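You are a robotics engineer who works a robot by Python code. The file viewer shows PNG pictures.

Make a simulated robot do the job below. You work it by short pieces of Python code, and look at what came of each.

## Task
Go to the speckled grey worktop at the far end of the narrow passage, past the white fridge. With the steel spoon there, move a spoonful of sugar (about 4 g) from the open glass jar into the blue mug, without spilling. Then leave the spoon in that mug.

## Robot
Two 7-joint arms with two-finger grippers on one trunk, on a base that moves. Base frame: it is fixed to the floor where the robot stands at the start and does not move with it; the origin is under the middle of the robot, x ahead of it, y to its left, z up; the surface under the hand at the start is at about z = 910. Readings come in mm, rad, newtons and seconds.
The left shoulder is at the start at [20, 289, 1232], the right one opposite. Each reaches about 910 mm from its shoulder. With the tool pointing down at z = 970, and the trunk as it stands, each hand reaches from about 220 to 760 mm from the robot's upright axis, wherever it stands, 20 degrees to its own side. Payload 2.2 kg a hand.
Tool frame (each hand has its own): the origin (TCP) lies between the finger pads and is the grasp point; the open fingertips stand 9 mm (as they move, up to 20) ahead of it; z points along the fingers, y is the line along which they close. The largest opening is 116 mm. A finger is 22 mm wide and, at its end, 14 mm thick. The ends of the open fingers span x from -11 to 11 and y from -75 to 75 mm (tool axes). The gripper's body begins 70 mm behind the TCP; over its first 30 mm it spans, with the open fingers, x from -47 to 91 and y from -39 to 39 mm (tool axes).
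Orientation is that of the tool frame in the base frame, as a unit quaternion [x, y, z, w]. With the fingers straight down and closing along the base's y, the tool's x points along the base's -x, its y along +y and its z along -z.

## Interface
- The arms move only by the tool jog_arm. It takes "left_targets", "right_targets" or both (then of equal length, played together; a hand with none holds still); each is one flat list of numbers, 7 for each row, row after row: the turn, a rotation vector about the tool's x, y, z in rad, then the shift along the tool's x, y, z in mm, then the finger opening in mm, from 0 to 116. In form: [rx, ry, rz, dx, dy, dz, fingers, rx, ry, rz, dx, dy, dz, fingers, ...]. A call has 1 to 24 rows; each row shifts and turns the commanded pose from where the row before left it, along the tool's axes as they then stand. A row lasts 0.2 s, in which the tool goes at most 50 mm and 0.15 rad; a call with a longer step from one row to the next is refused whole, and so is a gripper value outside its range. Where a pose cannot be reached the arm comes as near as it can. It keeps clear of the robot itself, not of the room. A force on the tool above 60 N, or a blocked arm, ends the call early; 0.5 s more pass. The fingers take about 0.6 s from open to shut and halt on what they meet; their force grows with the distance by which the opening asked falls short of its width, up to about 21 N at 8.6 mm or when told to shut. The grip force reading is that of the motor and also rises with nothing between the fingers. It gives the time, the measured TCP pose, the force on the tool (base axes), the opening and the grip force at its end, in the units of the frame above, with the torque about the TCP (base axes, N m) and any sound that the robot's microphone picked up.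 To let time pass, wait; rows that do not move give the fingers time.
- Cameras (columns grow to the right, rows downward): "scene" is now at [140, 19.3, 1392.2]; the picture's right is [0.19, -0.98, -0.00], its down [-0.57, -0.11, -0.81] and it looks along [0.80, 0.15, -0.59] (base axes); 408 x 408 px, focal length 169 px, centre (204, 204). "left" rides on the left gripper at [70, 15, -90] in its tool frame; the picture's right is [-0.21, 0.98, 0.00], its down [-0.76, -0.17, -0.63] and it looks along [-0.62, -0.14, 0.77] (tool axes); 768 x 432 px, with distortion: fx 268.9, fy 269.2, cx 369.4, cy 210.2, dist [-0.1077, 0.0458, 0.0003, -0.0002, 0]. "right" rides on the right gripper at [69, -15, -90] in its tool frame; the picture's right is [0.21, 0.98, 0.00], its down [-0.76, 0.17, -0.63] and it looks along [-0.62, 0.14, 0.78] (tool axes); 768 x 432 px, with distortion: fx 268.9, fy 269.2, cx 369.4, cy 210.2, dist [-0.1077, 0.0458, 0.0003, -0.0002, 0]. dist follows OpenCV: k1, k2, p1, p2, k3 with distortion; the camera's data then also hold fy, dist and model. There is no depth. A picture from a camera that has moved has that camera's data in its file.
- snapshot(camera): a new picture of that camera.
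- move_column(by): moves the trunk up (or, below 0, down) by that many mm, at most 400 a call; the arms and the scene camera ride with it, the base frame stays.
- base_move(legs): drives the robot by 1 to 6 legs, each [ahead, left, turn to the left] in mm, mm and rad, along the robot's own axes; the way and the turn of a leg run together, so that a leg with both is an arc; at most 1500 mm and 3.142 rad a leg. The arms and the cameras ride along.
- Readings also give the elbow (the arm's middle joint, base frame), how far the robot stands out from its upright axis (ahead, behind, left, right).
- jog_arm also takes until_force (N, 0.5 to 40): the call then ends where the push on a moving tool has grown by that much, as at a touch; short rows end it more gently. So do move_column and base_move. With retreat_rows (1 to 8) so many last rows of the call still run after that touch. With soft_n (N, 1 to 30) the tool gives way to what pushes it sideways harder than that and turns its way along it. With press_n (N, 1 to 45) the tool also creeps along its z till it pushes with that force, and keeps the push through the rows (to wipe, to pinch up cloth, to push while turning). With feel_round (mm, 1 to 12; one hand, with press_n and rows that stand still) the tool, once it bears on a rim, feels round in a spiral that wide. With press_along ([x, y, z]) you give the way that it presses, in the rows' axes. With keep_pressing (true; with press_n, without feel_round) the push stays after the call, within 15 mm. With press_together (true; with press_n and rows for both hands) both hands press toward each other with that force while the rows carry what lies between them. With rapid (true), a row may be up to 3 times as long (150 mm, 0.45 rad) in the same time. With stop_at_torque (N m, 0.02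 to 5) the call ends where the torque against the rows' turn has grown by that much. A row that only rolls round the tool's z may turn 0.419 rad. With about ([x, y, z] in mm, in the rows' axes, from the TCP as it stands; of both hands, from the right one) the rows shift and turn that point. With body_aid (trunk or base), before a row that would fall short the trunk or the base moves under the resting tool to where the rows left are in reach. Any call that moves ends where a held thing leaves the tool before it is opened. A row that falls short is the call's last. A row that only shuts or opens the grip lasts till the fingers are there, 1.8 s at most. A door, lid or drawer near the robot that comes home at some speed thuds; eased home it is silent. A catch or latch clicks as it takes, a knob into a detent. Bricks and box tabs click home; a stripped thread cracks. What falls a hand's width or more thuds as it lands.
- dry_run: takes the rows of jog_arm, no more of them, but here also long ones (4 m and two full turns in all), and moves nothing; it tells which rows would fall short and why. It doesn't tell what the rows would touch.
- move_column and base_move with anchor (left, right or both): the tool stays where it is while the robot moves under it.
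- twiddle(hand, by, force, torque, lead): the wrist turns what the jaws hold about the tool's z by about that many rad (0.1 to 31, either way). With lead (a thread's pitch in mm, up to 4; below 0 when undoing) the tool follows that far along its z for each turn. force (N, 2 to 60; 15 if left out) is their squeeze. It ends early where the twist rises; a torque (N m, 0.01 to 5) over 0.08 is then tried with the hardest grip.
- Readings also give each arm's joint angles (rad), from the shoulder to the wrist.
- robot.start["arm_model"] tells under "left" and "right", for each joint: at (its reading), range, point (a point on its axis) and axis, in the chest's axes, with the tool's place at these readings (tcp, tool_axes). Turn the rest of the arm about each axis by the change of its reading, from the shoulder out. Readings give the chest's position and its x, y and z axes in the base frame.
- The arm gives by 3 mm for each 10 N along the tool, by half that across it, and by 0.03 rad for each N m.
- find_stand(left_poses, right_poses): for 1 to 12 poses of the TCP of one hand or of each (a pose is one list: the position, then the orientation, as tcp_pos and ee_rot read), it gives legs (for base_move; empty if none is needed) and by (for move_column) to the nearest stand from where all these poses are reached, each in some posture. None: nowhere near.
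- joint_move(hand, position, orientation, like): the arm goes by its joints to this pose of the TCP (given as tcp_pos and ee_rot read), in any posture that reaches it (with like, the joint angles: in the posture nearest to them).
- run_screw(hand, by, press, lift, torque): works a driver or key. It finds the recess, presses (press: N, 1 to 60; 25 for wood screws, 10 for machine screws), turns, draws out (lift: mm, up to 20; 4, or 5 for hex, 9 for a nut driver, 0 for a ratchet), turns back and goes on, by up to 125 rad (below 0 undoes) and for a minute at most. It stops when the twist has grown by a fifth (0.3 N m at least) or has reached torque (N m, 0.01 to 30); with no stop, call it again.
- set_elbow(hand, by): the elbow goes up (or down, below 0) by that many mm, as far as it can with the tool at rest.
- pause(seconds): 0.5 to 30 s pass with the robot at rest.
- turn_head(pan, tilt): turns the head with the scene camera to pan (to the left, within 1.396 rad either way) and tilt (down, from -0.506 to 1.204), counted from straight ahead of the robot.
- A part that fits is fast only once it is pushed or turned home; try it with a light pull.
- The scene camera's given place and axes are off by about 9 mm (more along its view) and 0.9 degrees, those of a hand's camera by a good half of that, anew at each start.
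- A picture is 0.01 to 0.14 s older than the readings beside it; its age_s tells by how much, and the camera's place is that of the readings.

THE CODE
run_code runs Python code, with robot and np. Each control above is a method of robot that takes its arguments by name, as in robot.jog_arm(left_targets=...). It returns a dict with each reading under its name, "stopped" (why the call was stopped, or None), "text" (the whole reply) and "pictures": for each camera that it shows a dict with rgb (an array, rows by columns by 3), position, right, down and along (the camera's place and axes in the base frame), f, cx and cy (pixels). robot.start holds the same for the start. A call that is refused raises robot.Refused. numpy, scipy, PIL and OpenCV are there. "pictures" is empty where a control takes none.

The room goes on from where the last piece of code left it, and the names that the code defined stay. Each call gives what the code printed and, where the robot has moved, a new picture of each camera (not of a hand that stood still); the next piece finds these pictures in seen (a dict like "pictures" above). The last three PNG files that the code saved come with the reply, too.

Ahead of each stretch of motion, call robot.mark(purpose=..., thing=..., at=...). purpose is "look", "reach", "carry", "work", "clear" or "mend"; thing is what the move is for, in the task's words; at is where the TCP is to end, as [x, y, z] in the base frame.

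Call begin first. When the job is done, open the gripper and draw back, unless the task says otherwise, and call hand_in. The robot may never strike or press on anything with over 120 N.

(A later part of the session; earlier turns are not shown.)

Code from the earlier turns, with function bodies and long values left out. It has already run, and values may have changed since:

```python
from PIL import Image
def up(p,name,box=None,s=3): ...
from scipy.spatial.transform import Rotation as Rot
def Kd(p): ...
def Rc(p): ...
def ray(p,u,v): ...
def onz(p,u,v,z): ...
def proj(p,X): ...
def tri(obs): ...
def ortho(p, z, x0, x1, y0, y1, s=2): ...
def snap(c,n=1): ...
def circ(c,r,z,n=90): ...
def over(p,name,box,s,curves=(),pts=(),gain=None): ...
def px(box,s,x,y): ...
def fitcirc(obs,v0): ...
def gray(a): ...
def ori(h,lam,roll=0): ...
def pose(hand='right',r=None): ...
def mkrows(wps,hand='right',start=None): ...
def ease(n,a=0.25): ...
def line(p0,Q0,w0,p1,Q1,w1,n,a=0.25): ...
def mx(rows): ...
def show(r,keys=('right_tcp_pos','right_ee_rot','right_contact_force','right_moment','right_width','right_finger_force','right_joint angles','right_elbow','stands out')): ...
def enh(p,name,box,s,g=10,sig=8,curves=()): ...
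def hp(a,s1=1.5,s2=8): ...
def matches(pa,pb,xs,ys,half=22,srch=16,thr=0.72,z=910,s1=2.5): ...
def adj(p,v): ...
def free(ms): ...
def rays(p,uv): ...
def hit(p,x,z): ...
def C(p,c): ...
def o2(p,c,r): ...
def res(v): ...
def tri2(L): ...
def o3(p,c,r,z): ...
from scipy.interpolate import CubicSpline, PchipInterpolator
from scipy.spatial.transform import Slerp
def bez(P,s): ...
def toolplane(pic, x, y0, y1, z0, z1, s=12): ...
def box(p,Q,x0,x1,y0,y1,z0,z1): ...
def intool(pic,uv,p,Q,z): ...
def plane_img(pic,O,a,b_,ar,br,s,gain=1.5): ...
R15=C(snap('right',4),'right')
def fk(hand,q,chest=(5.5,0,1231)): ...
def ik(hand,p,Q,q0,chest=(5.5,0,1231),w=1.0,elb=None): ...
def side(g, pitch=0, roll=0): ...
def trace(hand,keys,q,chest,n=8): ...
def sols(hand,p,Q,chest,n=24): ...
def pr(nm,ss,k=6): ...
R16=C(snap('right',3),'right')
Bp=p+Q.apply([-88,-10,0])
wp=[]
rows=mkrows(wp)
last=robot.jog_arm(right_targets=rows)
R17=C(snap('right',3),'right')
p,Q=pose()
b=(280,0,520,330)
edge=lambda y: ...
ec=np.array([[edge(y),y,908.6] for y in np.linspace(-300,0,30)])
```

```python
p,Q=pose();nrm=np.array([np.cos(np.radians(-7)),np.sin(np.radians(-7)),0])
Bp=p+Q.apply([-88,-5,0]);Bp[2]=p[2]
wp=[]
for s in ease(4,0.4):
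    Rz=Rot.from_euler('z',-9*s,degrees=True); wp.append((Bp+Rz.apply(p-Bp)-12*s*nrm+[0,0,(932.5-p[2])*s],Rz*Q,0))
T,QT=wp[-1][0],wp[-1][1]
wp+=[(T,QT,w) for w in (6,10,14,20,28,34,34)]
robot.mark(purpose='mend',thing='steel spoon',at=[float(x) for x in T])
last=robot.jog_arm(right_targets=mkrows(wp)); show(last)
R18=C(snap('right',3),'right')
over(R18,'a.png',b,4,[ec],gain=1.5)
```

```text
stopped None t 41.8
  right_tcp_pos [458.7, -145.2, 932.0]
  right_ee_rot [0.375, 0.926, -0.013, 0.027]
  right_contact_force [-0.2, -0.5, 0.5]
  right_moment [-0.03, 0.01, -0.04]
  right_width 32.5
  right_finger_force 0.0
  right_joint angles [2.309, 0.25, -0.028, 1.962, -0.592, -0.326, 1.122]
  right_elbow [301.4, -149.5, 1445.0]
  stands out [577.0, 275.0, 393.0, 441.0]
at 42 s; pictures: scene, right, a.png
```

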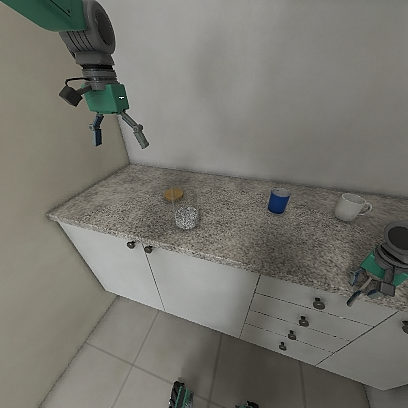

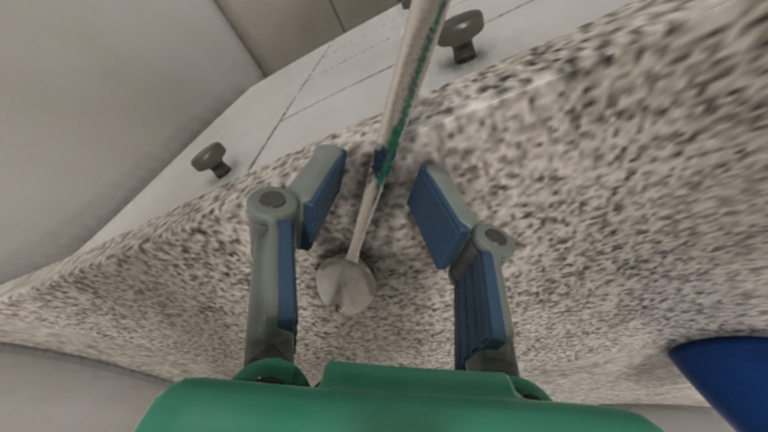

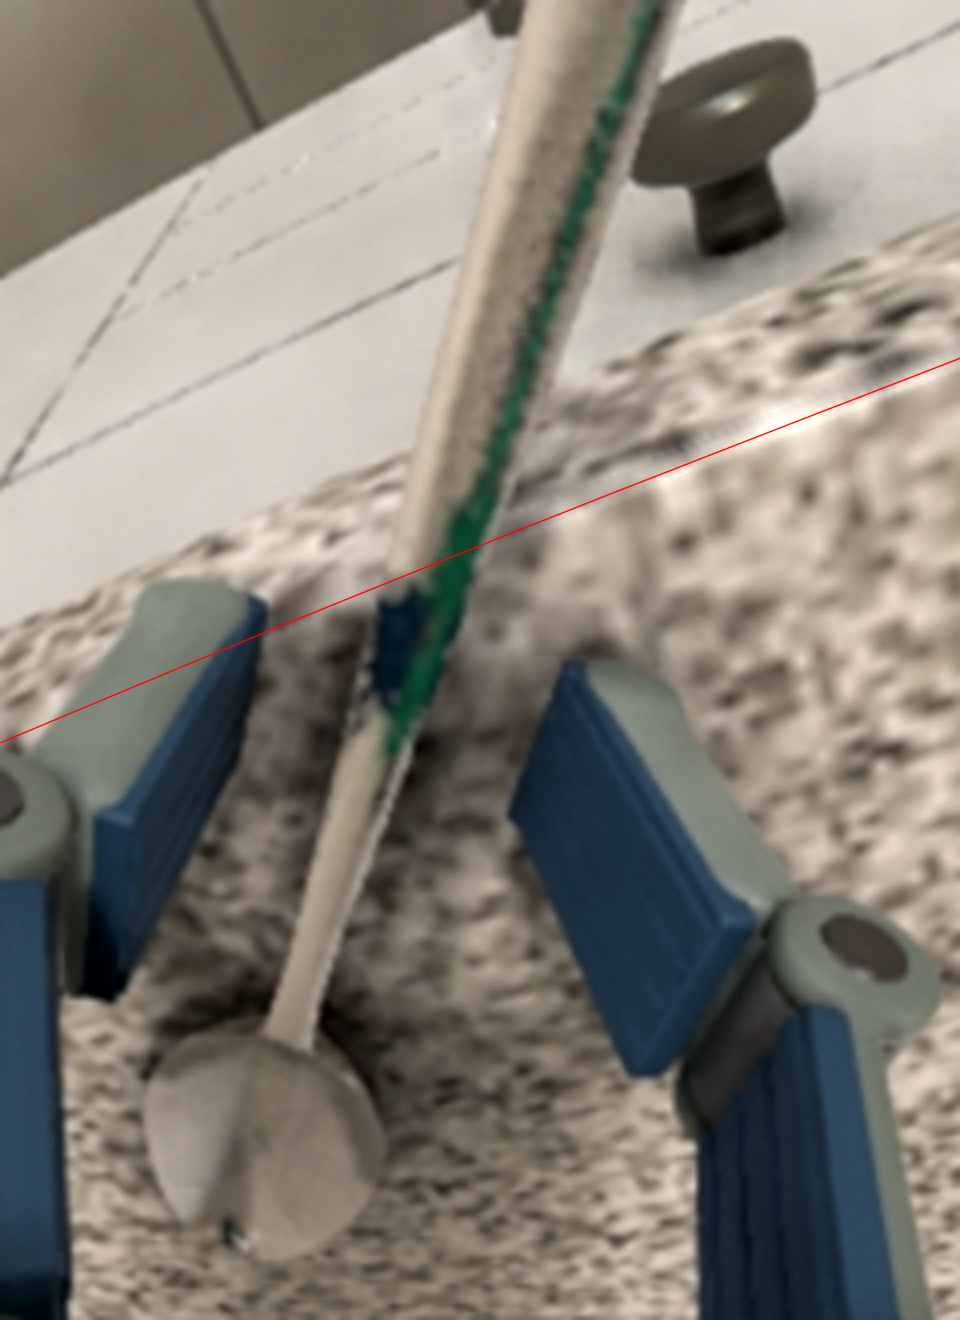

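```python
pts={}
for (x,y),z,nm in [((265,1135),921.5,'bowl'),((290,1040),922,'neck'),((378,740),914.5,'s80'),((440,545),910.5,'s52'),((490,340),907.8,'s35'),((545,150),906.5,'s20'),((602,5),906,'s8')]:
    X=onz(R18,*px(b,4,x,y),z);pts[nm]=X;print(nm,X,round(X[0]-edge(X[1]),1),round(np.linalg.norm((X-pts['bowl'])[:2]),1))
u=(pts['neck']-pts['s8'])*[1,1,0];print(np.linalg.norm(u));u/=np.linalg.norm(u);hs=np.degrees(np.arctan2(u[1],u[0]));print(hs)
print('knob',tri([(R18,462,28),(R17,485,32)]))
G=pts['neck']-u*(128-24);G[2]=907.2;print(G,G[0]-edge(G[1]))
Qp=side(hs+90-3,-3.5)
Tp=G-Qp.apply([0,0,13]);Tpre=Tp-Qp.apply([0,0,45]);print(Tp,Tpre)
p,Q=pose()
def spline_path(keys,n,a=0.2):
    # keys: list of (t,pos,Rot,width); smooth monotone interpolation
    t=np.array([k[0] for k in keys],float);t=t/t[-1]
    Ps=PchipInterpolator(t,np.array([k[1] for k in keys],float)); Q0=keys[0][2]
    Rs=PchipInterpolator(t,np.array([(Q0.inv()*k[2]).as_rotvec() for k in keys])); W=PchipInterpolator(t,[k[3] for k in keys])
    return [(Ps(s),Q0*Rot.from_rotvec(Rs(s)),float(W(s))) for s in np.minimum(ease(n,a),1)]
sl=Slerp([0,1],Rot.concatenate([Q,Qp]))
keys=[(0,p,Q,34),(0.15,p+[0,0,32],sl(0.02),34),(0.55,Tpre+[0,0,62],sl(0.55),34),(1,Tpre,Qp,34)]
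wp=spline_path(keys,22);rows=mkrows(wp);print(mx(rows));print(robot.dry_run(right_targets=rows)['text'])
def corners(x0,x1,y0,y1,z0,z1): return np.array([[x,y,z] for x in (x0,x1) for y in (y0,y1) for z in (z0,z1)],float)
HAND=np.vstack([corners(-11,11,-30,30,10,21),corners(-11,11,-45,45,-32,-15),corners(-27,27,-48,48,-135,-70),corners(-95,-45,-35,35,-145,-98),corners(45,95,-40,30,-130,-75)])
def clear_top(wp):
    o=[]
    for a,B,_ in wp:
        X=a+B.apply(HAND); o.append(np.min(np.maximum(X[:,2]-910,(edge(X[:,1])-X[:,0])*0.993)))
    return np.round(o)
print(clear_top(wp+[(Tp,Qp,0)]))
```

```text
bowl [ 512.62 -201.58  921.5 ] 74.7 0.0
neck [ 493.66 -183.68  922.  ] 53.6 26.1
s80 [ 459.81 -148.6   914.5 ] 15.4 74.8
s52 [ 443.78 -131.21  910.5 ] -2.7 98.4
s35 [ 428.62 -117.07  907.8 ] -19.6 119.2
s20 [ 416.92 -105.31  906.5 ] -32.7 135.7
s8 [409.85 -96.57 906.  ] -40.9 146.9
120.88668599689753
-46.1048483303801
knob (array([447.2 , -73.41, 809.63]), [np.float64(0.17918276759740953), np.float64(0.17918276759745005)])
[ 421.55 -108.73  907.2 ] -27.681011072853778
[ 411.73 -117.25  907.2 ] [ 377.71 -146.71  907.2 ]
(22, np.float64(0.144), np.float64(16.3))
every row is in reach
[ 3. 10. 20. 29. 32. 31. 30. 29. 39. 50. 57. 58. 56. 54. 52. 50. 48. 46.
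 44. 44. 43. 43. 13.]
at 42 s; pictures: scene
```

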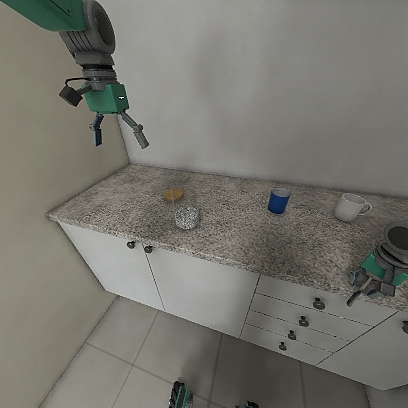

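```python
robot.mark(purpose='mend',thing='steel spoon',at=[float(x) for x in Tp])
last=robot.jog_arm(right_targets=rows); show(last)
R19=C(snap('right',4),'right');p,Q=pose();print(p-Tpre,np.degrees((Qp.inv()*Q).as_rotvec()))
hl=np.array([pts[k] for k in ['neck','s80','s52','s35','s20','s8']])
over(R19,'a.png',(250,60,520,330),4,[ec,hl],[G],gain=1.4)
```

```text
stopped None t 46.6
  right_tcp_pos [378.1, -144.0, 907.6]
  right_ee_rot [0.272, 0.651, 0.636, 0.313]
  right_contact_force [-0.6, 0.0, 0.4]
  right_moment [-0.01, -0.02, 0.01]
  right_width 32.5
  right_finger_force 0.0
  right_joint angles [2.674, 1.82, -0.408, 1.965, -2.391, 0.672, 1.62]
  right_elbow [0.1, -409.7, 1132.1]
  stands out [577.0, 278.0, 392.0, 718.0]
[0.39 2.71 0.4 ] [-0.28  0.21 -0.03]
at 47 s; pictures: scene, right, a.png
```

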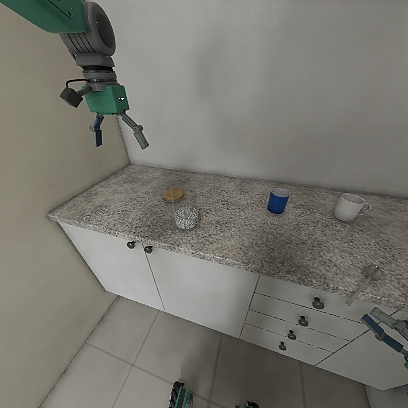

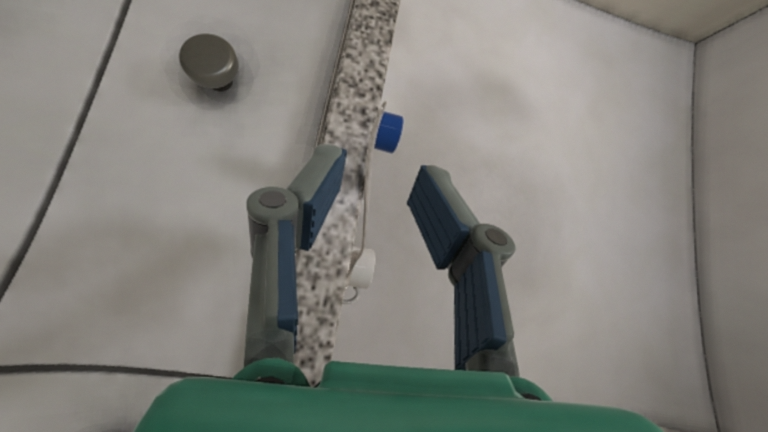

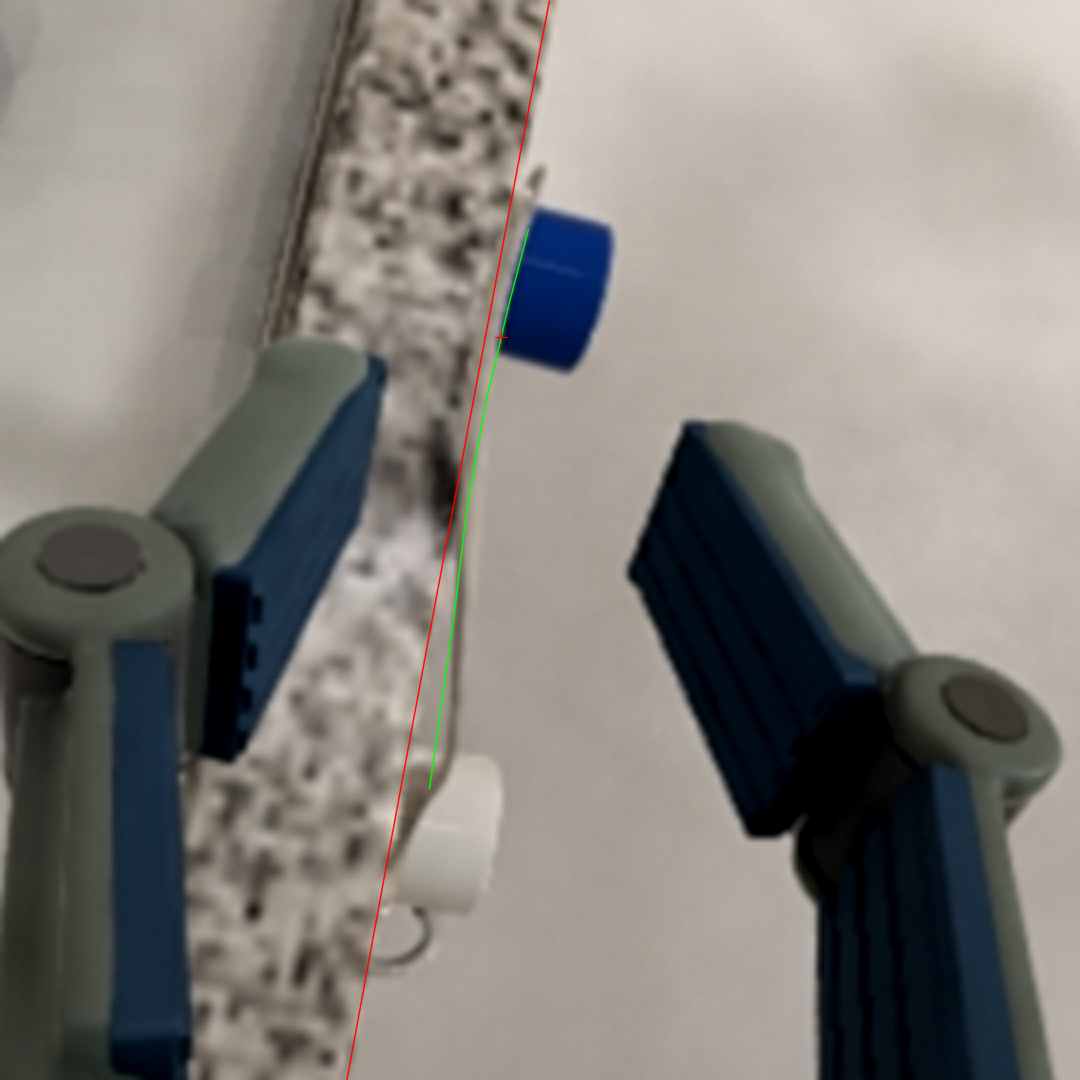

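```python
Tp=G-Qp.apply([0,0,13.5]);Tp[2]=906
robot.mark(purpose='reach',thing='steel spoon',at=[float(x) for x in Tp])
p,Q=pose()
last=robot.jog_arm(right_targets=mkrows(line(p,Q,34,Tp,Qp,22,6,0.4))); show(last)
R20=C(snap('right',4),'right');p,Q=pose();print(p-Tp,np.degrees((Qp.inv()*Q).as_rotvec()),Q.inv().apply(G-p))
over(R20,'a.png',(300,80,470,330),5,[hl],[G],gain=1.4)
over(snap('scene',3),'b.png',(320,245,408,350),10,gain=1.5)
```

```text
stopped None t 48.5
  right_tcp_pos [410.7, -119.3, 905.9]
  right_ee_rot [0.275, 0.652, 0.632, 0.315]
  right_contact_force [0.4, 0.0, 0.1]
  right_moment [0.02, 0.04, -0.03]
  right_width 20.2
  right_finger_force 0.0
  right_joint angles [2.854, 1.92, -0.485, 1.955, -2.454, 0.531, 1.667]
  right_elbow [4.7, -395.6, 1095.1]
  stands out [577.0, 277.0, 392.0, 708.0]
[-0.65 -1.73 -0.1 ] [ 0.13 -0.25 -0.12] [ 0.86  1.39 15.11]
at 48 s; pictures: scene, right, a.png, b.png
```

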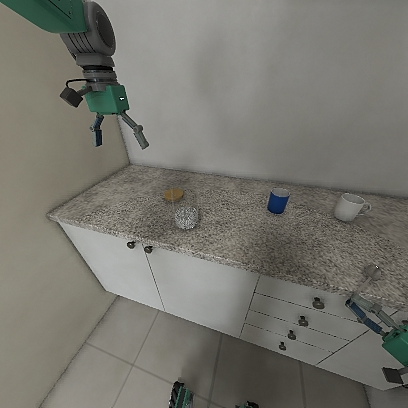

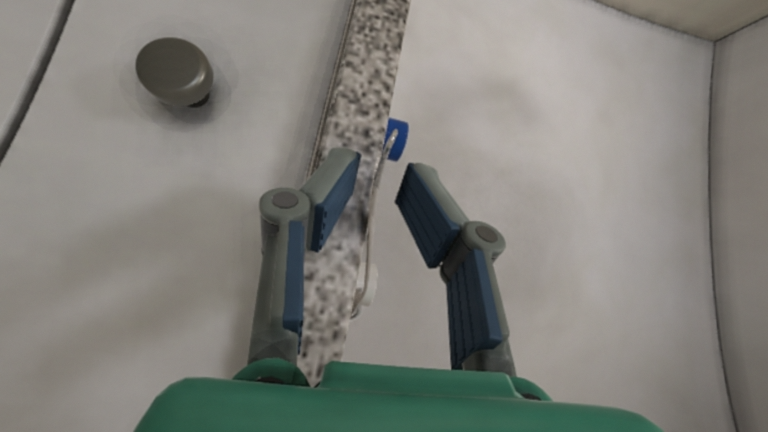

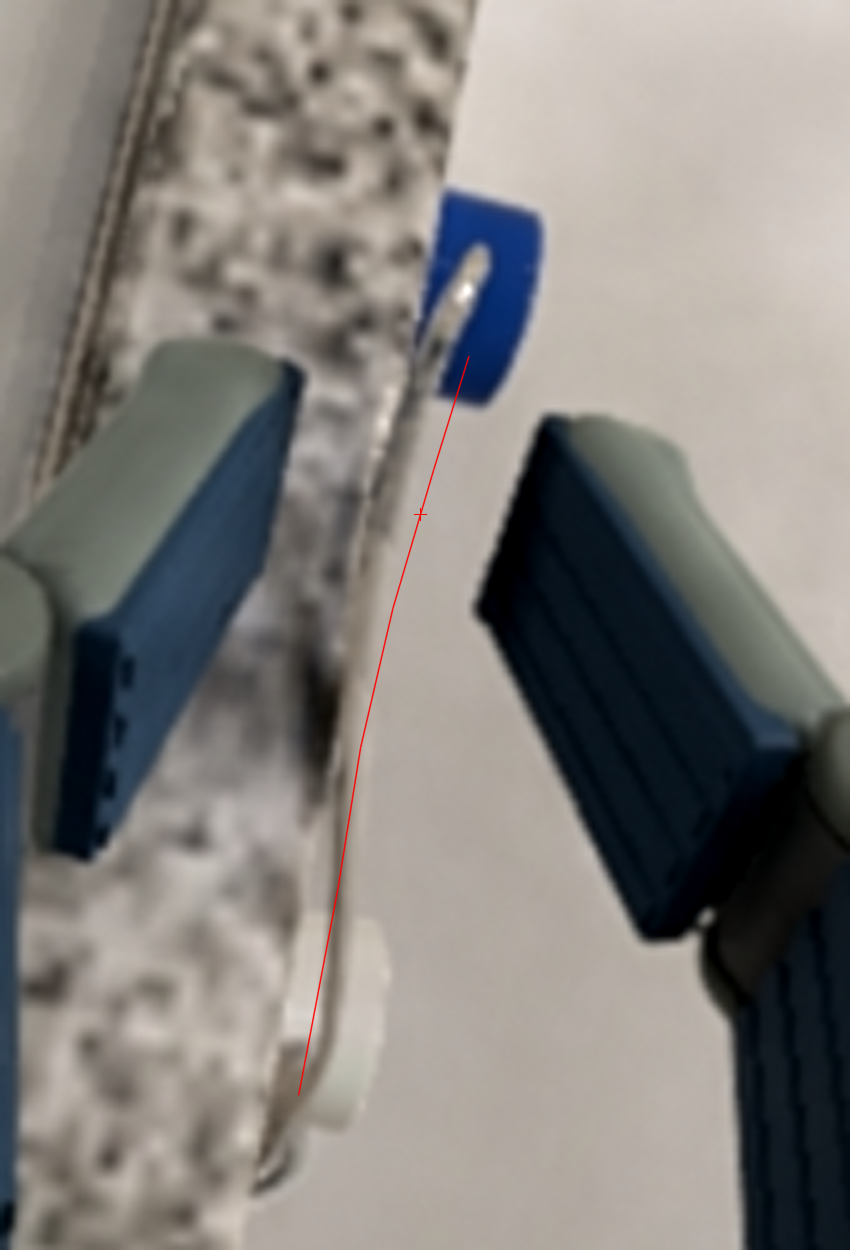

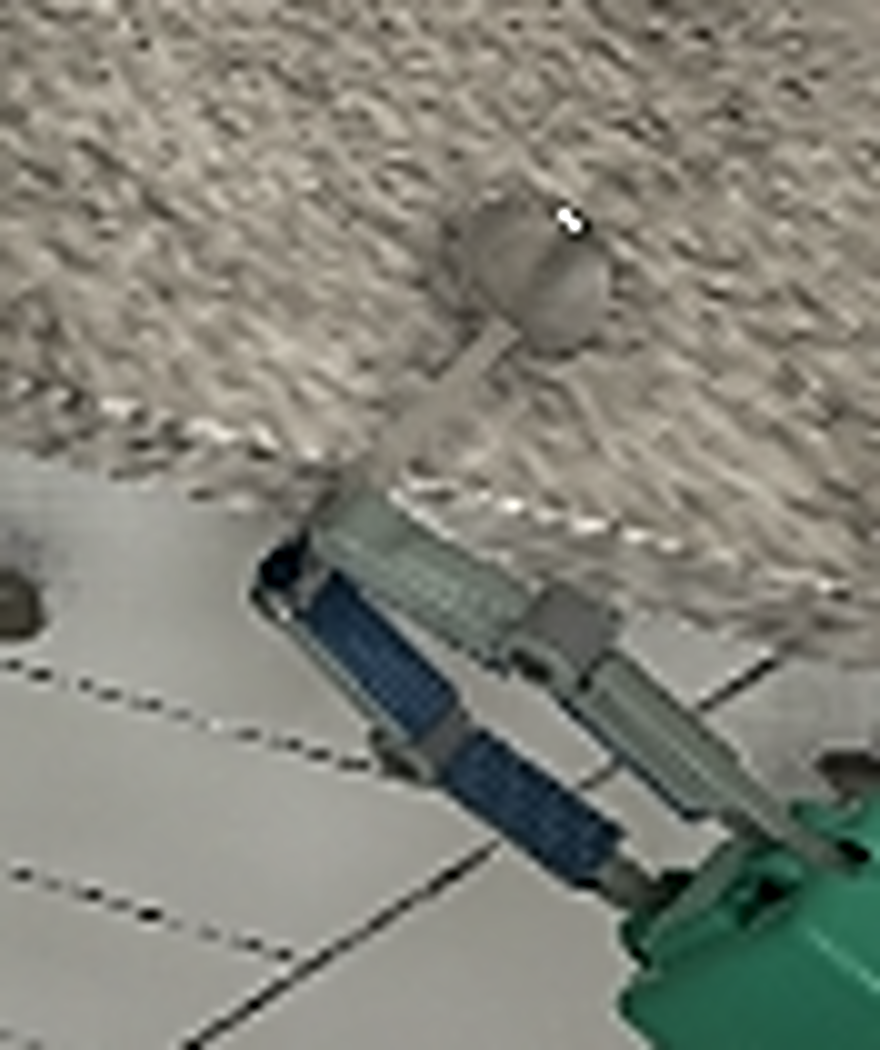

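```python
p,Q=pose()
X,e=tri([(R19,*px((250,60),4,541,166)),(R20,*px((300,80),5,483,243))]);print(X,e,Q.inv().apply(X-p))
print([Q.inv().apply(x-p) for x in hl])
# R18 handle line at the heights now seen from the side
for (x,y),z in [((440,545),909.5),((490,340),906),((545,150),904.5),((602,5),905)]:
    X=onz(R18,*px((280,0),4,x,y),z);print(Q.inv().apply(X-p))
```

```text
[418.15 -83.53 907.15] [np.float64(0.14818041615905936), np.float64(0.14818041615899635)] [22.16  2.72 28.95]
[array([-103.7 ,    9.61,   20.99]), array([-54.65,   5.19,  18.16]), array([-30.81,   2.69,  17.34]), array([-10.08,   1.3 ,  15.05]), array([ 6.51,  1.04, 13.83]), array([17.76,  1.25, 14.16])]
[-31.21   1.67  17.56]
[-10.43  -0.53  15.39]
[ 6.43 -0.97 14.19]
[17.83  0.26 14.34]
at 48 s; pictures: none, as the robot has not moved
```

```python
p,Q=pose()
robot.mark(purpose='reach',thing='steel spoon',at=[float(x) for x in p])
last=robot.jog_arm(right_targets=[0,0,0,0,0,0,0]*3); show(last)
R21=C(snap('right',4),'right');p,Q=pose()
over(R21,'a.png',(300,80,470,330),5,[hl],[G],gain=1.4)
over(snap('scene',3),'b.png',(320,245,408,350),10,gain=1.5)
```

```text
stopped None t 49.6
  right_tcp_pos [410.7, -119.5, 906.3]
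  right_ee_rot [0.273, 0.652, 0.633, 0.316]
  right_contact_force [0.5, -0.7, 1.4]
  right_moment [-0.14, -0.17, 0.02]
  right_width 2.8
  right_finger_force 19.8
  right_joint angles [2.854, 1.92, -0.485, 1.955, -2.456, 0.532, 1.663]
  right_elbow [4.7, -395.6, 1095.1]
  stands out [577.0, 277.0, 392.0, 708.0]
at 50 s; pictures: scene, right, a.png, b.png
```

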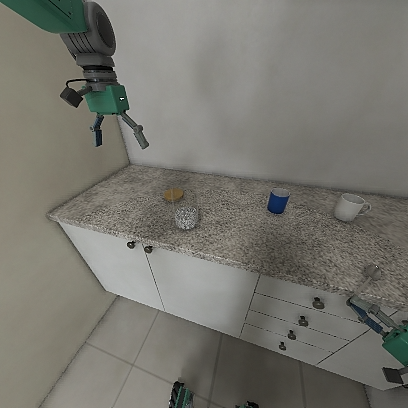

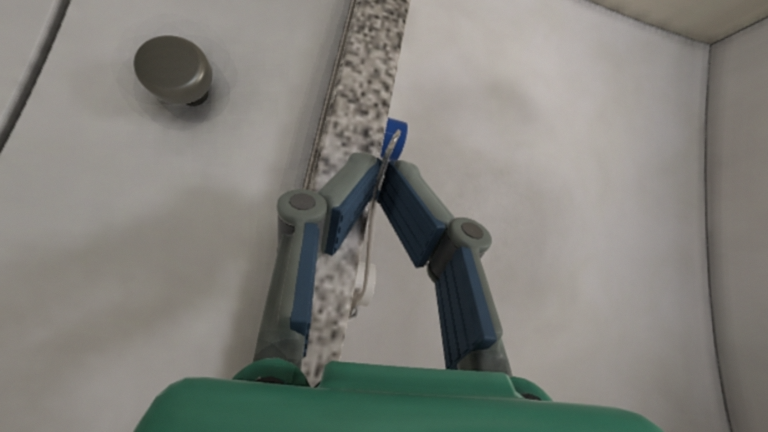

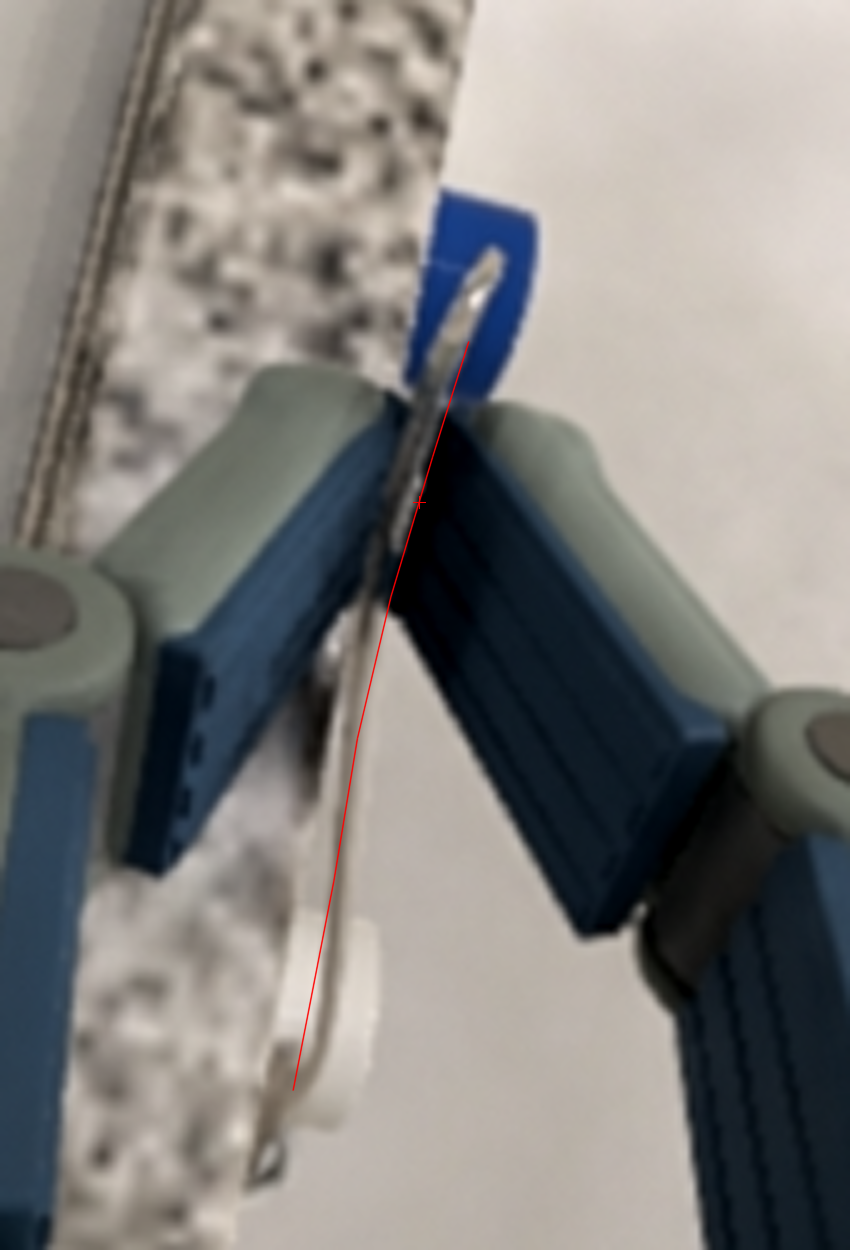

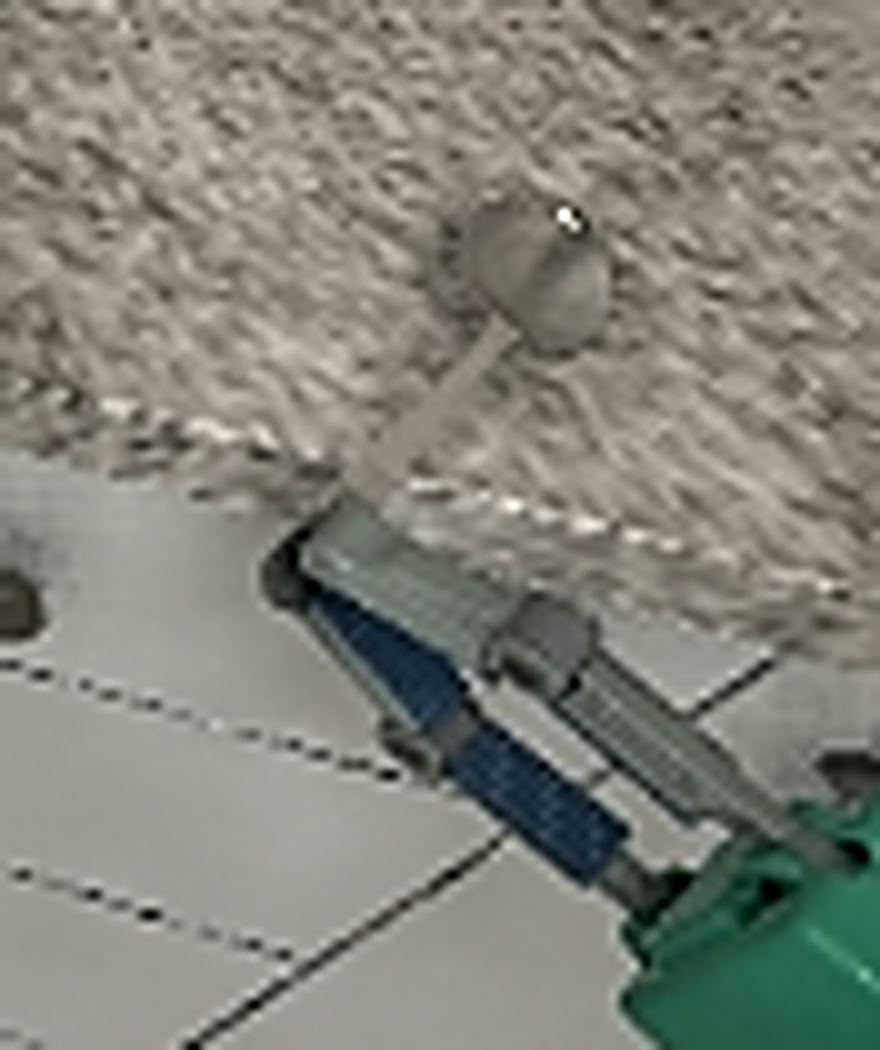

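```python
p,Q=pose()
robot.mark(purpose='carry',thing='steel spoon',at=[float(x) for x in p+[0,0,45]])
last=robot.jog_arm(right_targets=mkrows(line(p,Q,0,p+[0,0,45],Q,0,7,0.5))); show(last)
R22=C(snap('right',4),'right');p,Q=pose()
over(R22,'a.png',(270,110,440,370),5,gain=1.4)
S22=snap('scene',3);over(S22,'b.png',(320,235,408,340),10,gain=1.5)
```

```text
stopped None t 51.6
  right_tcp_pos [410.3, -118.6, 949.8]
  right_ee_rot [0.276, 0.652, 0.632, 0.314]
  right_contact_force [-0.7, 0.0, -1.6]
  right_moment [0.03, 0.04, 0.02]
  right_width 2.5
  right_finger_force 19.1
  right_joint angles [2.74, 1.831, -0.332, 2.07, -2.33, 0.487, 1.62]
  right_elbow [9.2, -408.1, 1126.0]
  stands out [577.0, 277.0, 392.0, 719.0]
at 52 s; pictures: scene, right, a.png, b.png
```

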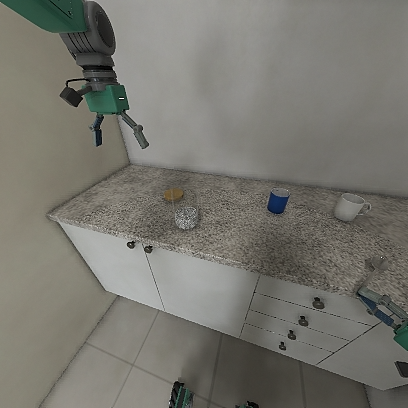

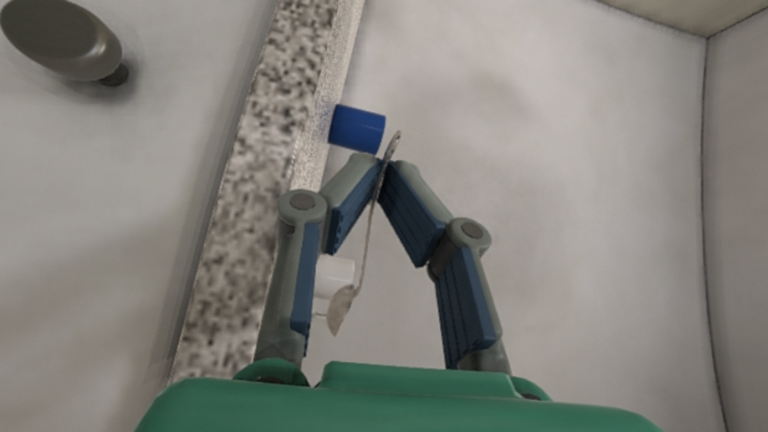

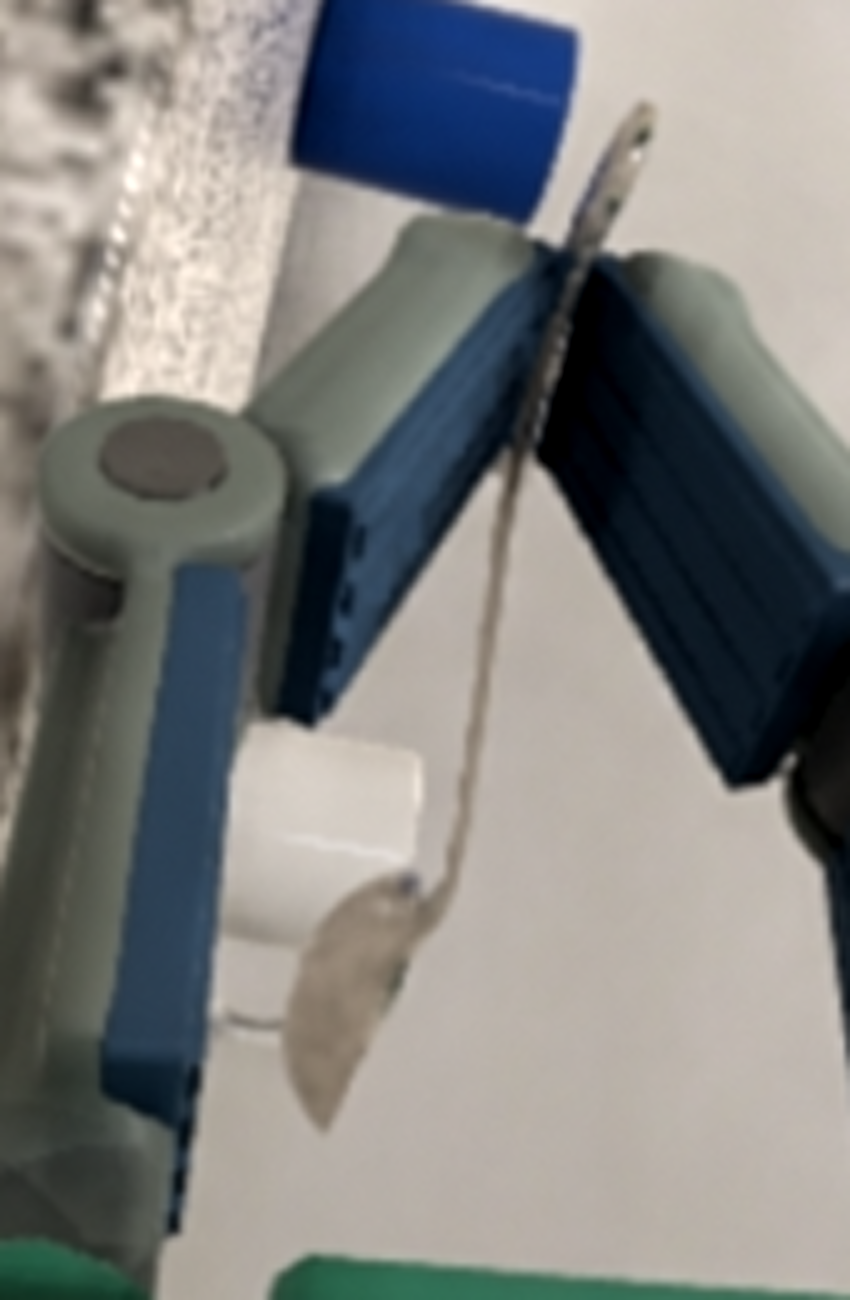

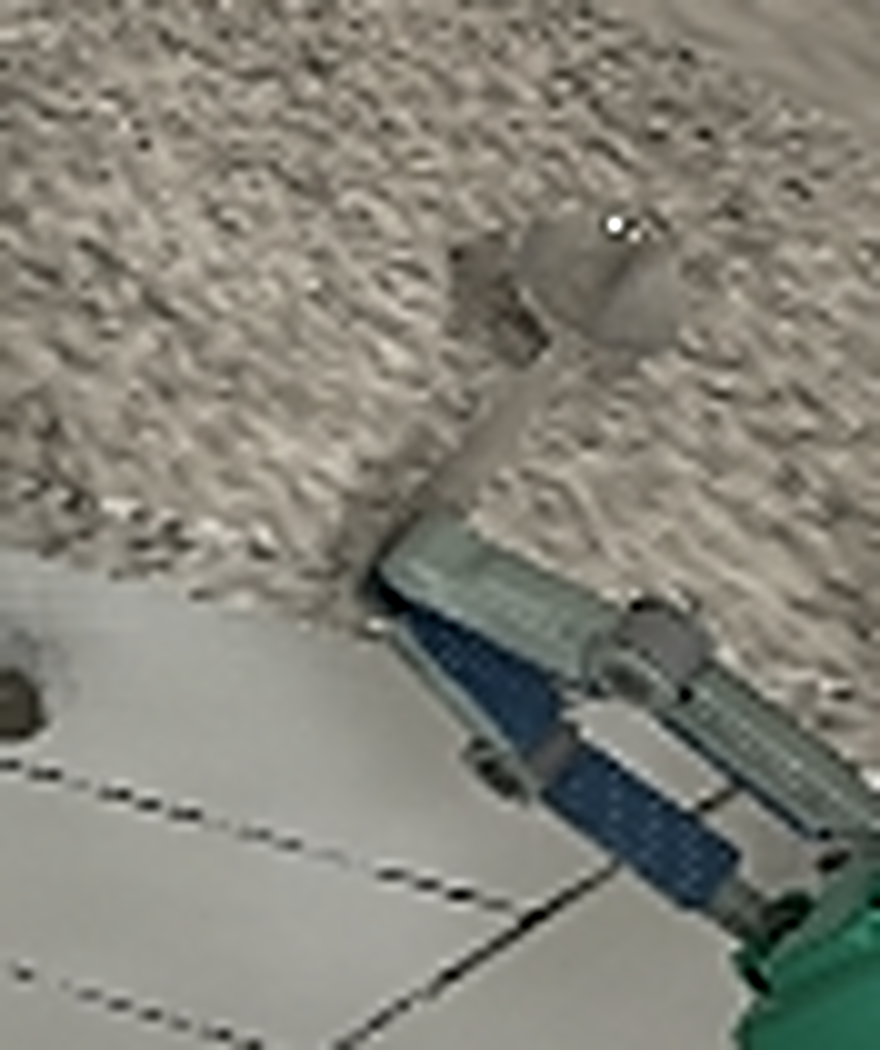

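```python
pr_,Qr_=pose()
def raytool(pic,uv,p,Q):
    O,d=ray(pic,*uv);return Q.inv().apply(O-p),Q.inv().apply(d)
def atdist(O,d,c,L):
    b_=d@(O-c);t=-b_+np.sqrt(b_*b_-(np.sum((O-c)**2)-L*L));return O+t*d
gp=np.array([0,1.2,13]);bb=(270,110)
for nm,(x,y),L in [('tip',(325,1132),163.5),('neck',(432,925),104),('arch',(455,860),88),('mid',(485,640),38)]:
    print(nm,atdist(*raytool(R22,px(bb,5,x,y),pr_,Qr_),gp,L))
O,d=raytool(R22,px(bb,5,325,1132),pr_,Qr_);O2,d2=raytool(R22,px(bb,5,425,935),pr_,Qr_);nn=np.cross(d,d2);nn/=np.linalg.norm(nn);print('plane through camera',nn)
def toolimg(pic,p,Q,s=6,slope=0.045):
    return plane_img(pic,p+Q.apply([0,0,13.5]),Q.apply([-1,0,slope]),Q.apply([0,1,0]),(-30,180),(-35,30),s)
Image.fromarray(toolimg(R22,pr_,Qr_)).save('a.png')
L22=C(snap('left',10),'left')
cs=[circ((644,425),46,965),circ((644,425),50,909),circ((644,425),50,1078)]
over(L22,'b.png',(240,105,380,245),8,cs,gain=1.6)
over(L22,'c.png',(240,105,380,245),8,gain=2.2)
```

```text
tip [-163.38    0.57   19.32]
neck [-103.26    8.26   23.2 ]
arch [-87.1    8.53  23.15]
mid [-37.86   2.51  16.  ]
plane through camera [-0.09  0.93 -0.36]
at 52 s; pictures: a.png, b.png, c.png
```

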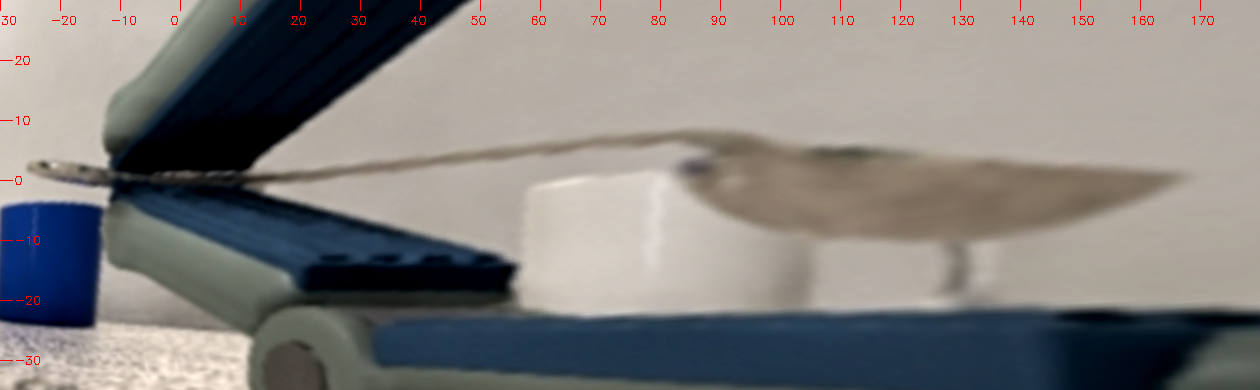

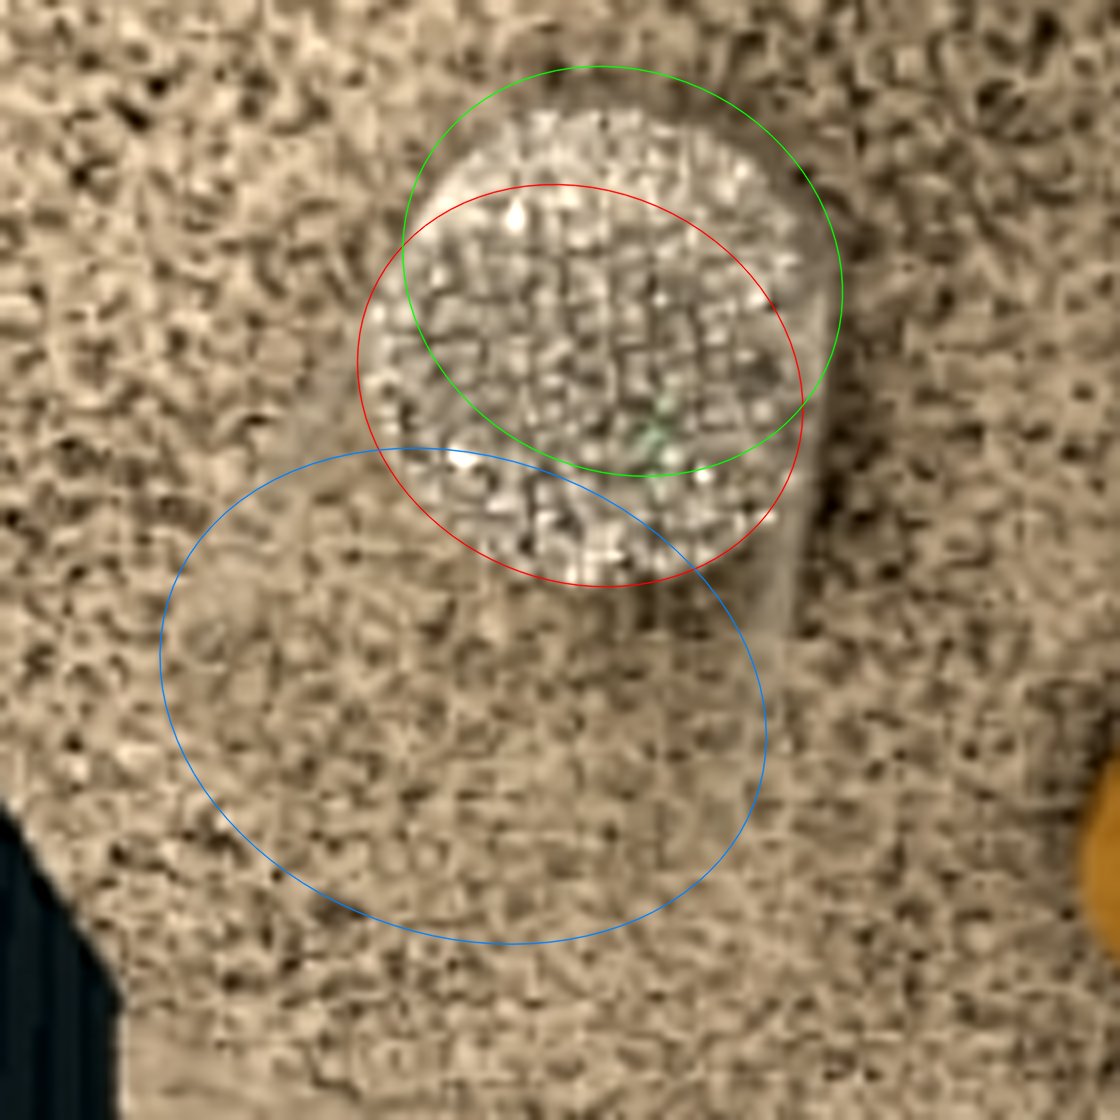

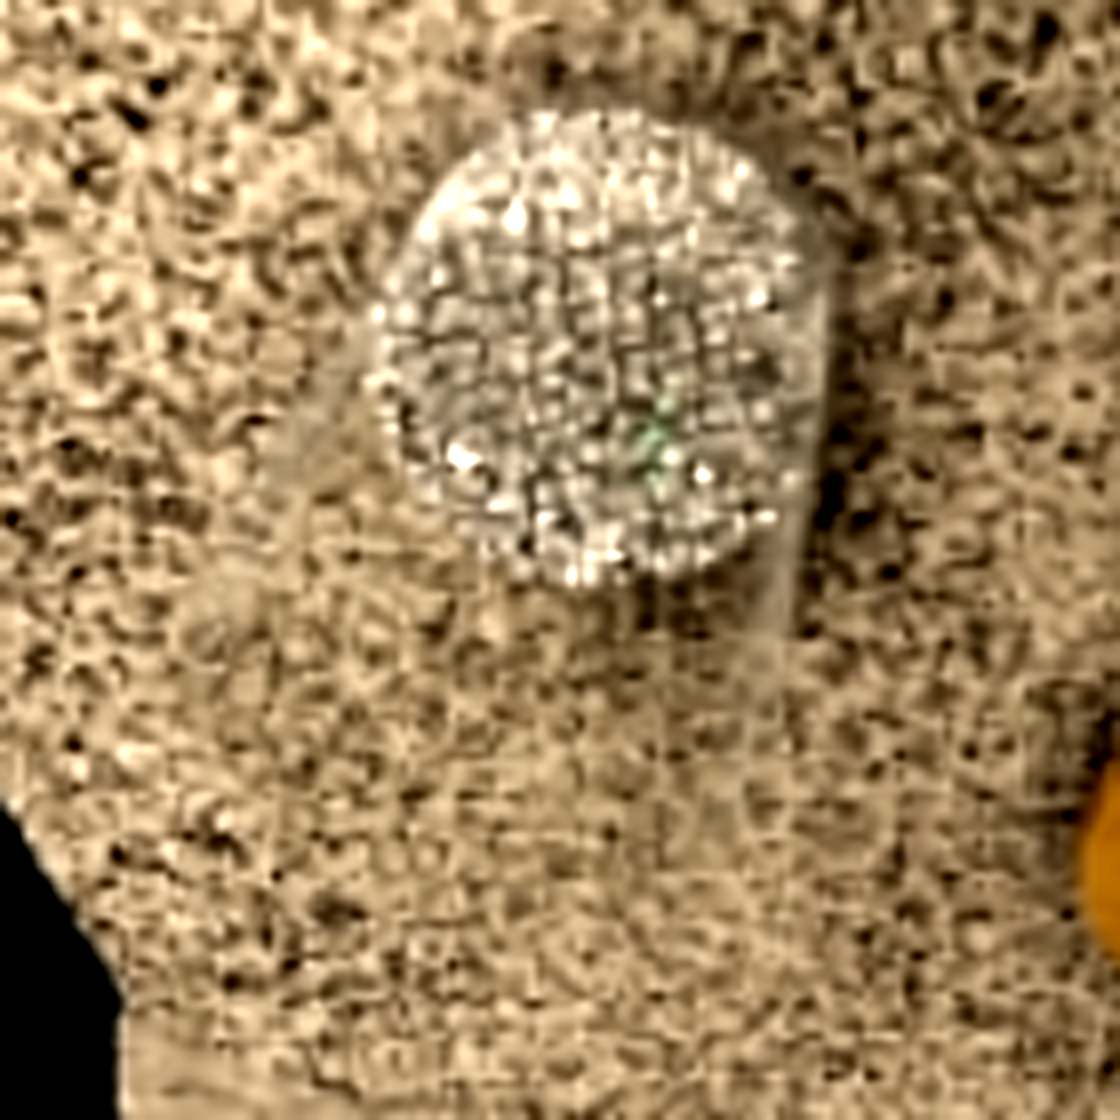

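```python
ch=np.array(last['chest position'])
JC=np.array([643.5,426.])
def lgrip(g,pd): return Rot.from_euler('z',g,degrees=True)*Rot.from_euler('y',pd,degrees=True)*Rot.from_matrix(np.array([[0,0,1],[0,-1,0],[1,0,0.]]))
QL=lgrip(-80,8);print(QL.as_matrix())
pl,Ql=pose('left');rv=(Ql.inv()*QL).as_rotvec();print(np.degrees(np.linalg.norm(rv)),rv)
TL=np.r_[JC,975]+QL.apply([0,0,3])
def tilt(t,h=0): return Rot.from_rotvec(-np.radians(t)*np.array([-np.sin(np.radians(h)),np.cos(np.radians(h)),0]))
pr('pre',sols('left',TL-QL.apply([0,0,100]),QL,ch,30))
pr('grip',sols('left',TL,QL,ch,30))
pr('tilt',sols('left',TL+[0,-60,35],tilt(52)*QL,ch,30))
p,Q=pose()
rows=mkrows(line(p,Q,0,[400,230,1090],side(80,-2,-6),0,20,0.25));print(mx(rows));print(robot.dry_run(right_targets=rows)['text'])
```

```text
[[ 0.02 -0.98  0.17]
 [-0.14 -0.17 -0.98]
 [ 0.99  0.   -0.14]]
121.90435900057145 [ 1.22  1.03 -1.41]
pre 19
    [ 0.79  0.08 -2.57  0.99  1.13  1.94 -1.47] [295. 562. 998.] 0.0
    [ 0.84  0.03 -2.43  0.99  0.97  2.01 -1.51] [ 305.  545. 1007.] 0.0
    [ 1.04  0.78  1.92  0.99 -0.35 -1.2   1.38] [ 266.  751. 1102.] 0.65
    [ 1.67  0.58  0.43  0.99  0.88 -1.35  0.81] [ 333.  702. 1234.] 0.66
    [ 1.66  0.14 -0.45  0.99  1.76 -1.81  0.7 ] [ 379.  579. 1237.] 0.2
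    [ 1.71  0.32 -0.1   0.99 -1.74  1.61 -2.45] [ 365.  632. 1251.] 0.4
grip 13
    [ 0.8   0.49  2.51  1.02  2.17  1.2  -1.5 ] [ 274.  670. 1022.] 0.05
    [ 1.12  0.66  1.74  1.02 -0.24 -1.01  1.33] [ 298.  713. 1104.] 0.83
    [ 1.17  0.66  1.62  1.02 -0.13 -1.    1.27] [ 303.  714. 1116.] 0.94
    [ 1.4   0.63  1.13  1.02  0.34 -1.02  1.04] [ 325.  705. 1168.] 0.98
    [ 1.49  0.58  0.92  1.02  0.55 -1.06  0.94] [ 335.  694. 1189.] 0.94
    [ 1.64 -0.05 -0.47  1.02  1.92 -1.72  0.71] [ 385.  513. 1230.] 0.29
tilt 20
    [ 0.74  0.4   2.57  1.12 -0.9  -1.07  0.74] [270. 642. 999.] 0.0
    [ 1.1   0.61  1.74  1.12 -0.02 -0.89  0.3 ] [ 304.  698. 1094.] 0.82
    [ 1.32  0.6   1.31  1.12  0.43 -0.93  0.06] [ 325.  696. 1146.] 1.0
    [ 1.56  0.48  0.78  1.12  0.95 -1.09 -0.18] [ 352.  664. 1207.] 0.88
    [ 1.62  0.41  0.6   1.12  1.13 -1.18 -0.23] [ 361.  644. 1225.] 0.81
    [ 1.72  0.1   0.01  1.12  1.69 -1.52 -0.29] [ 382.  551. 1257.] 0.48
(20, np.float64(0.043), np.float64(23.5))
right hand would fall short: row 7, 8, 9, 10, 11, 12, 13, 14, 15, 16, 17, 18, 19, 20 (row 7: joint 1, 5 at its end (1 is at the shoulder); short by 19.0 mm and 0.035 rad; another posture of the arm reaches the last pose; with body_aid the robot looks for a place from which the rows are in reach)
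at 52 s; pictures: scene
```

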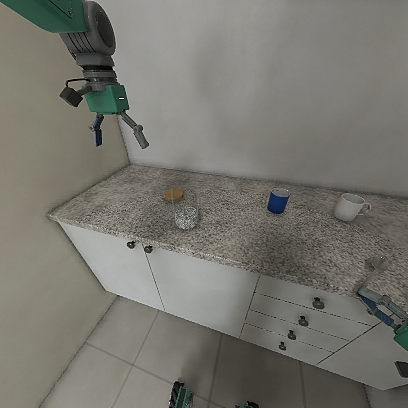

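```python
p,Q=pose()
TW=np.array([420,200,1090.]);QW=side(75,-2,-6)
sl=Slerp([0,1],Rot.concatenate([Q,QW]))
for nm,c1,c2,pw in [('a',[420,-119,1130],[430,-60,1130],2),('b',[470,-130,1130],[520,-50,1150],2),('c',[430,-130,1200],[480,-60,1200],2),('d',[540,-160,1080],[580,0,1120],2),('e',[480,-160,1180],[560,-20,1150],3)]:
    wp=[(bez([p,c1,c2,TW],s),sl(min(1,s**pw)),0) for s in ease(22,0.2)]
    rows=mkrows(wp);print(nm,mx(rows),robot.dry_run(right_targets=rows)['text'][:200])
pl,Ql=pose('left');TLp=TL-QL.apply([0,0,100])
sll=Slerp([0,1],Rot.concatenate([Ql,QL]))
wl=[(bez([pl,pl+[40,20,-60],TLp+[0,20,90],TLp],s),sll(min(1,s)),116) for s in ease(22,0.2)]
rows=mkrows(wl,'left');print(mx(rows),robot.dry_run(left_targets=rows)['text'][:300])
q=np.array(last['left_joint angles'])
for a,B,_ in wl: q,e,el=ik('left',a,B,q,ch)
print(q,e,el)
```

```text
a (22, np.float64(0.056), np.float64(33.4)) every row is in reach
b (22, np.float64(0.056), np.float64(34.6)) right hand would fall short: row 9, 10, 11, 12, 13, 14, 15, 16, 17, 18, 19, 20, 21, 22 (row 9: joint 1, 5 at its end (1 is at the shoulder); short by 6.0 mm and 0.0 rad; another posture of the arm rea
c (22, np.float64(0.056), np.float64(36.0)) every row is in reach
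d (22, np.float64(0.056), np.float64(34.5)) right hand would fall short: row 6, 7, 8, 9, 10, 11, 12, 13, 14, 15, 16, 17, 18, 19, 20, 21, 22 (row 6: joint 1, 5 at its end (1 is at the shoulder); short by 10.0 mm and 0.0 rad; another posture of t
e (22, np.float64(0.072), np.float64(35.0)) every row is in reach
(22, np.float64(0.115), np.float64(18.4)) every row is in reach
[ 1.7   0.49  0.25  0.99  1.06 -1.43  0.76] 8.096918951558903e-05 [ 345.01  680.79 1244.37]
at 52 s; pictures: scene
```

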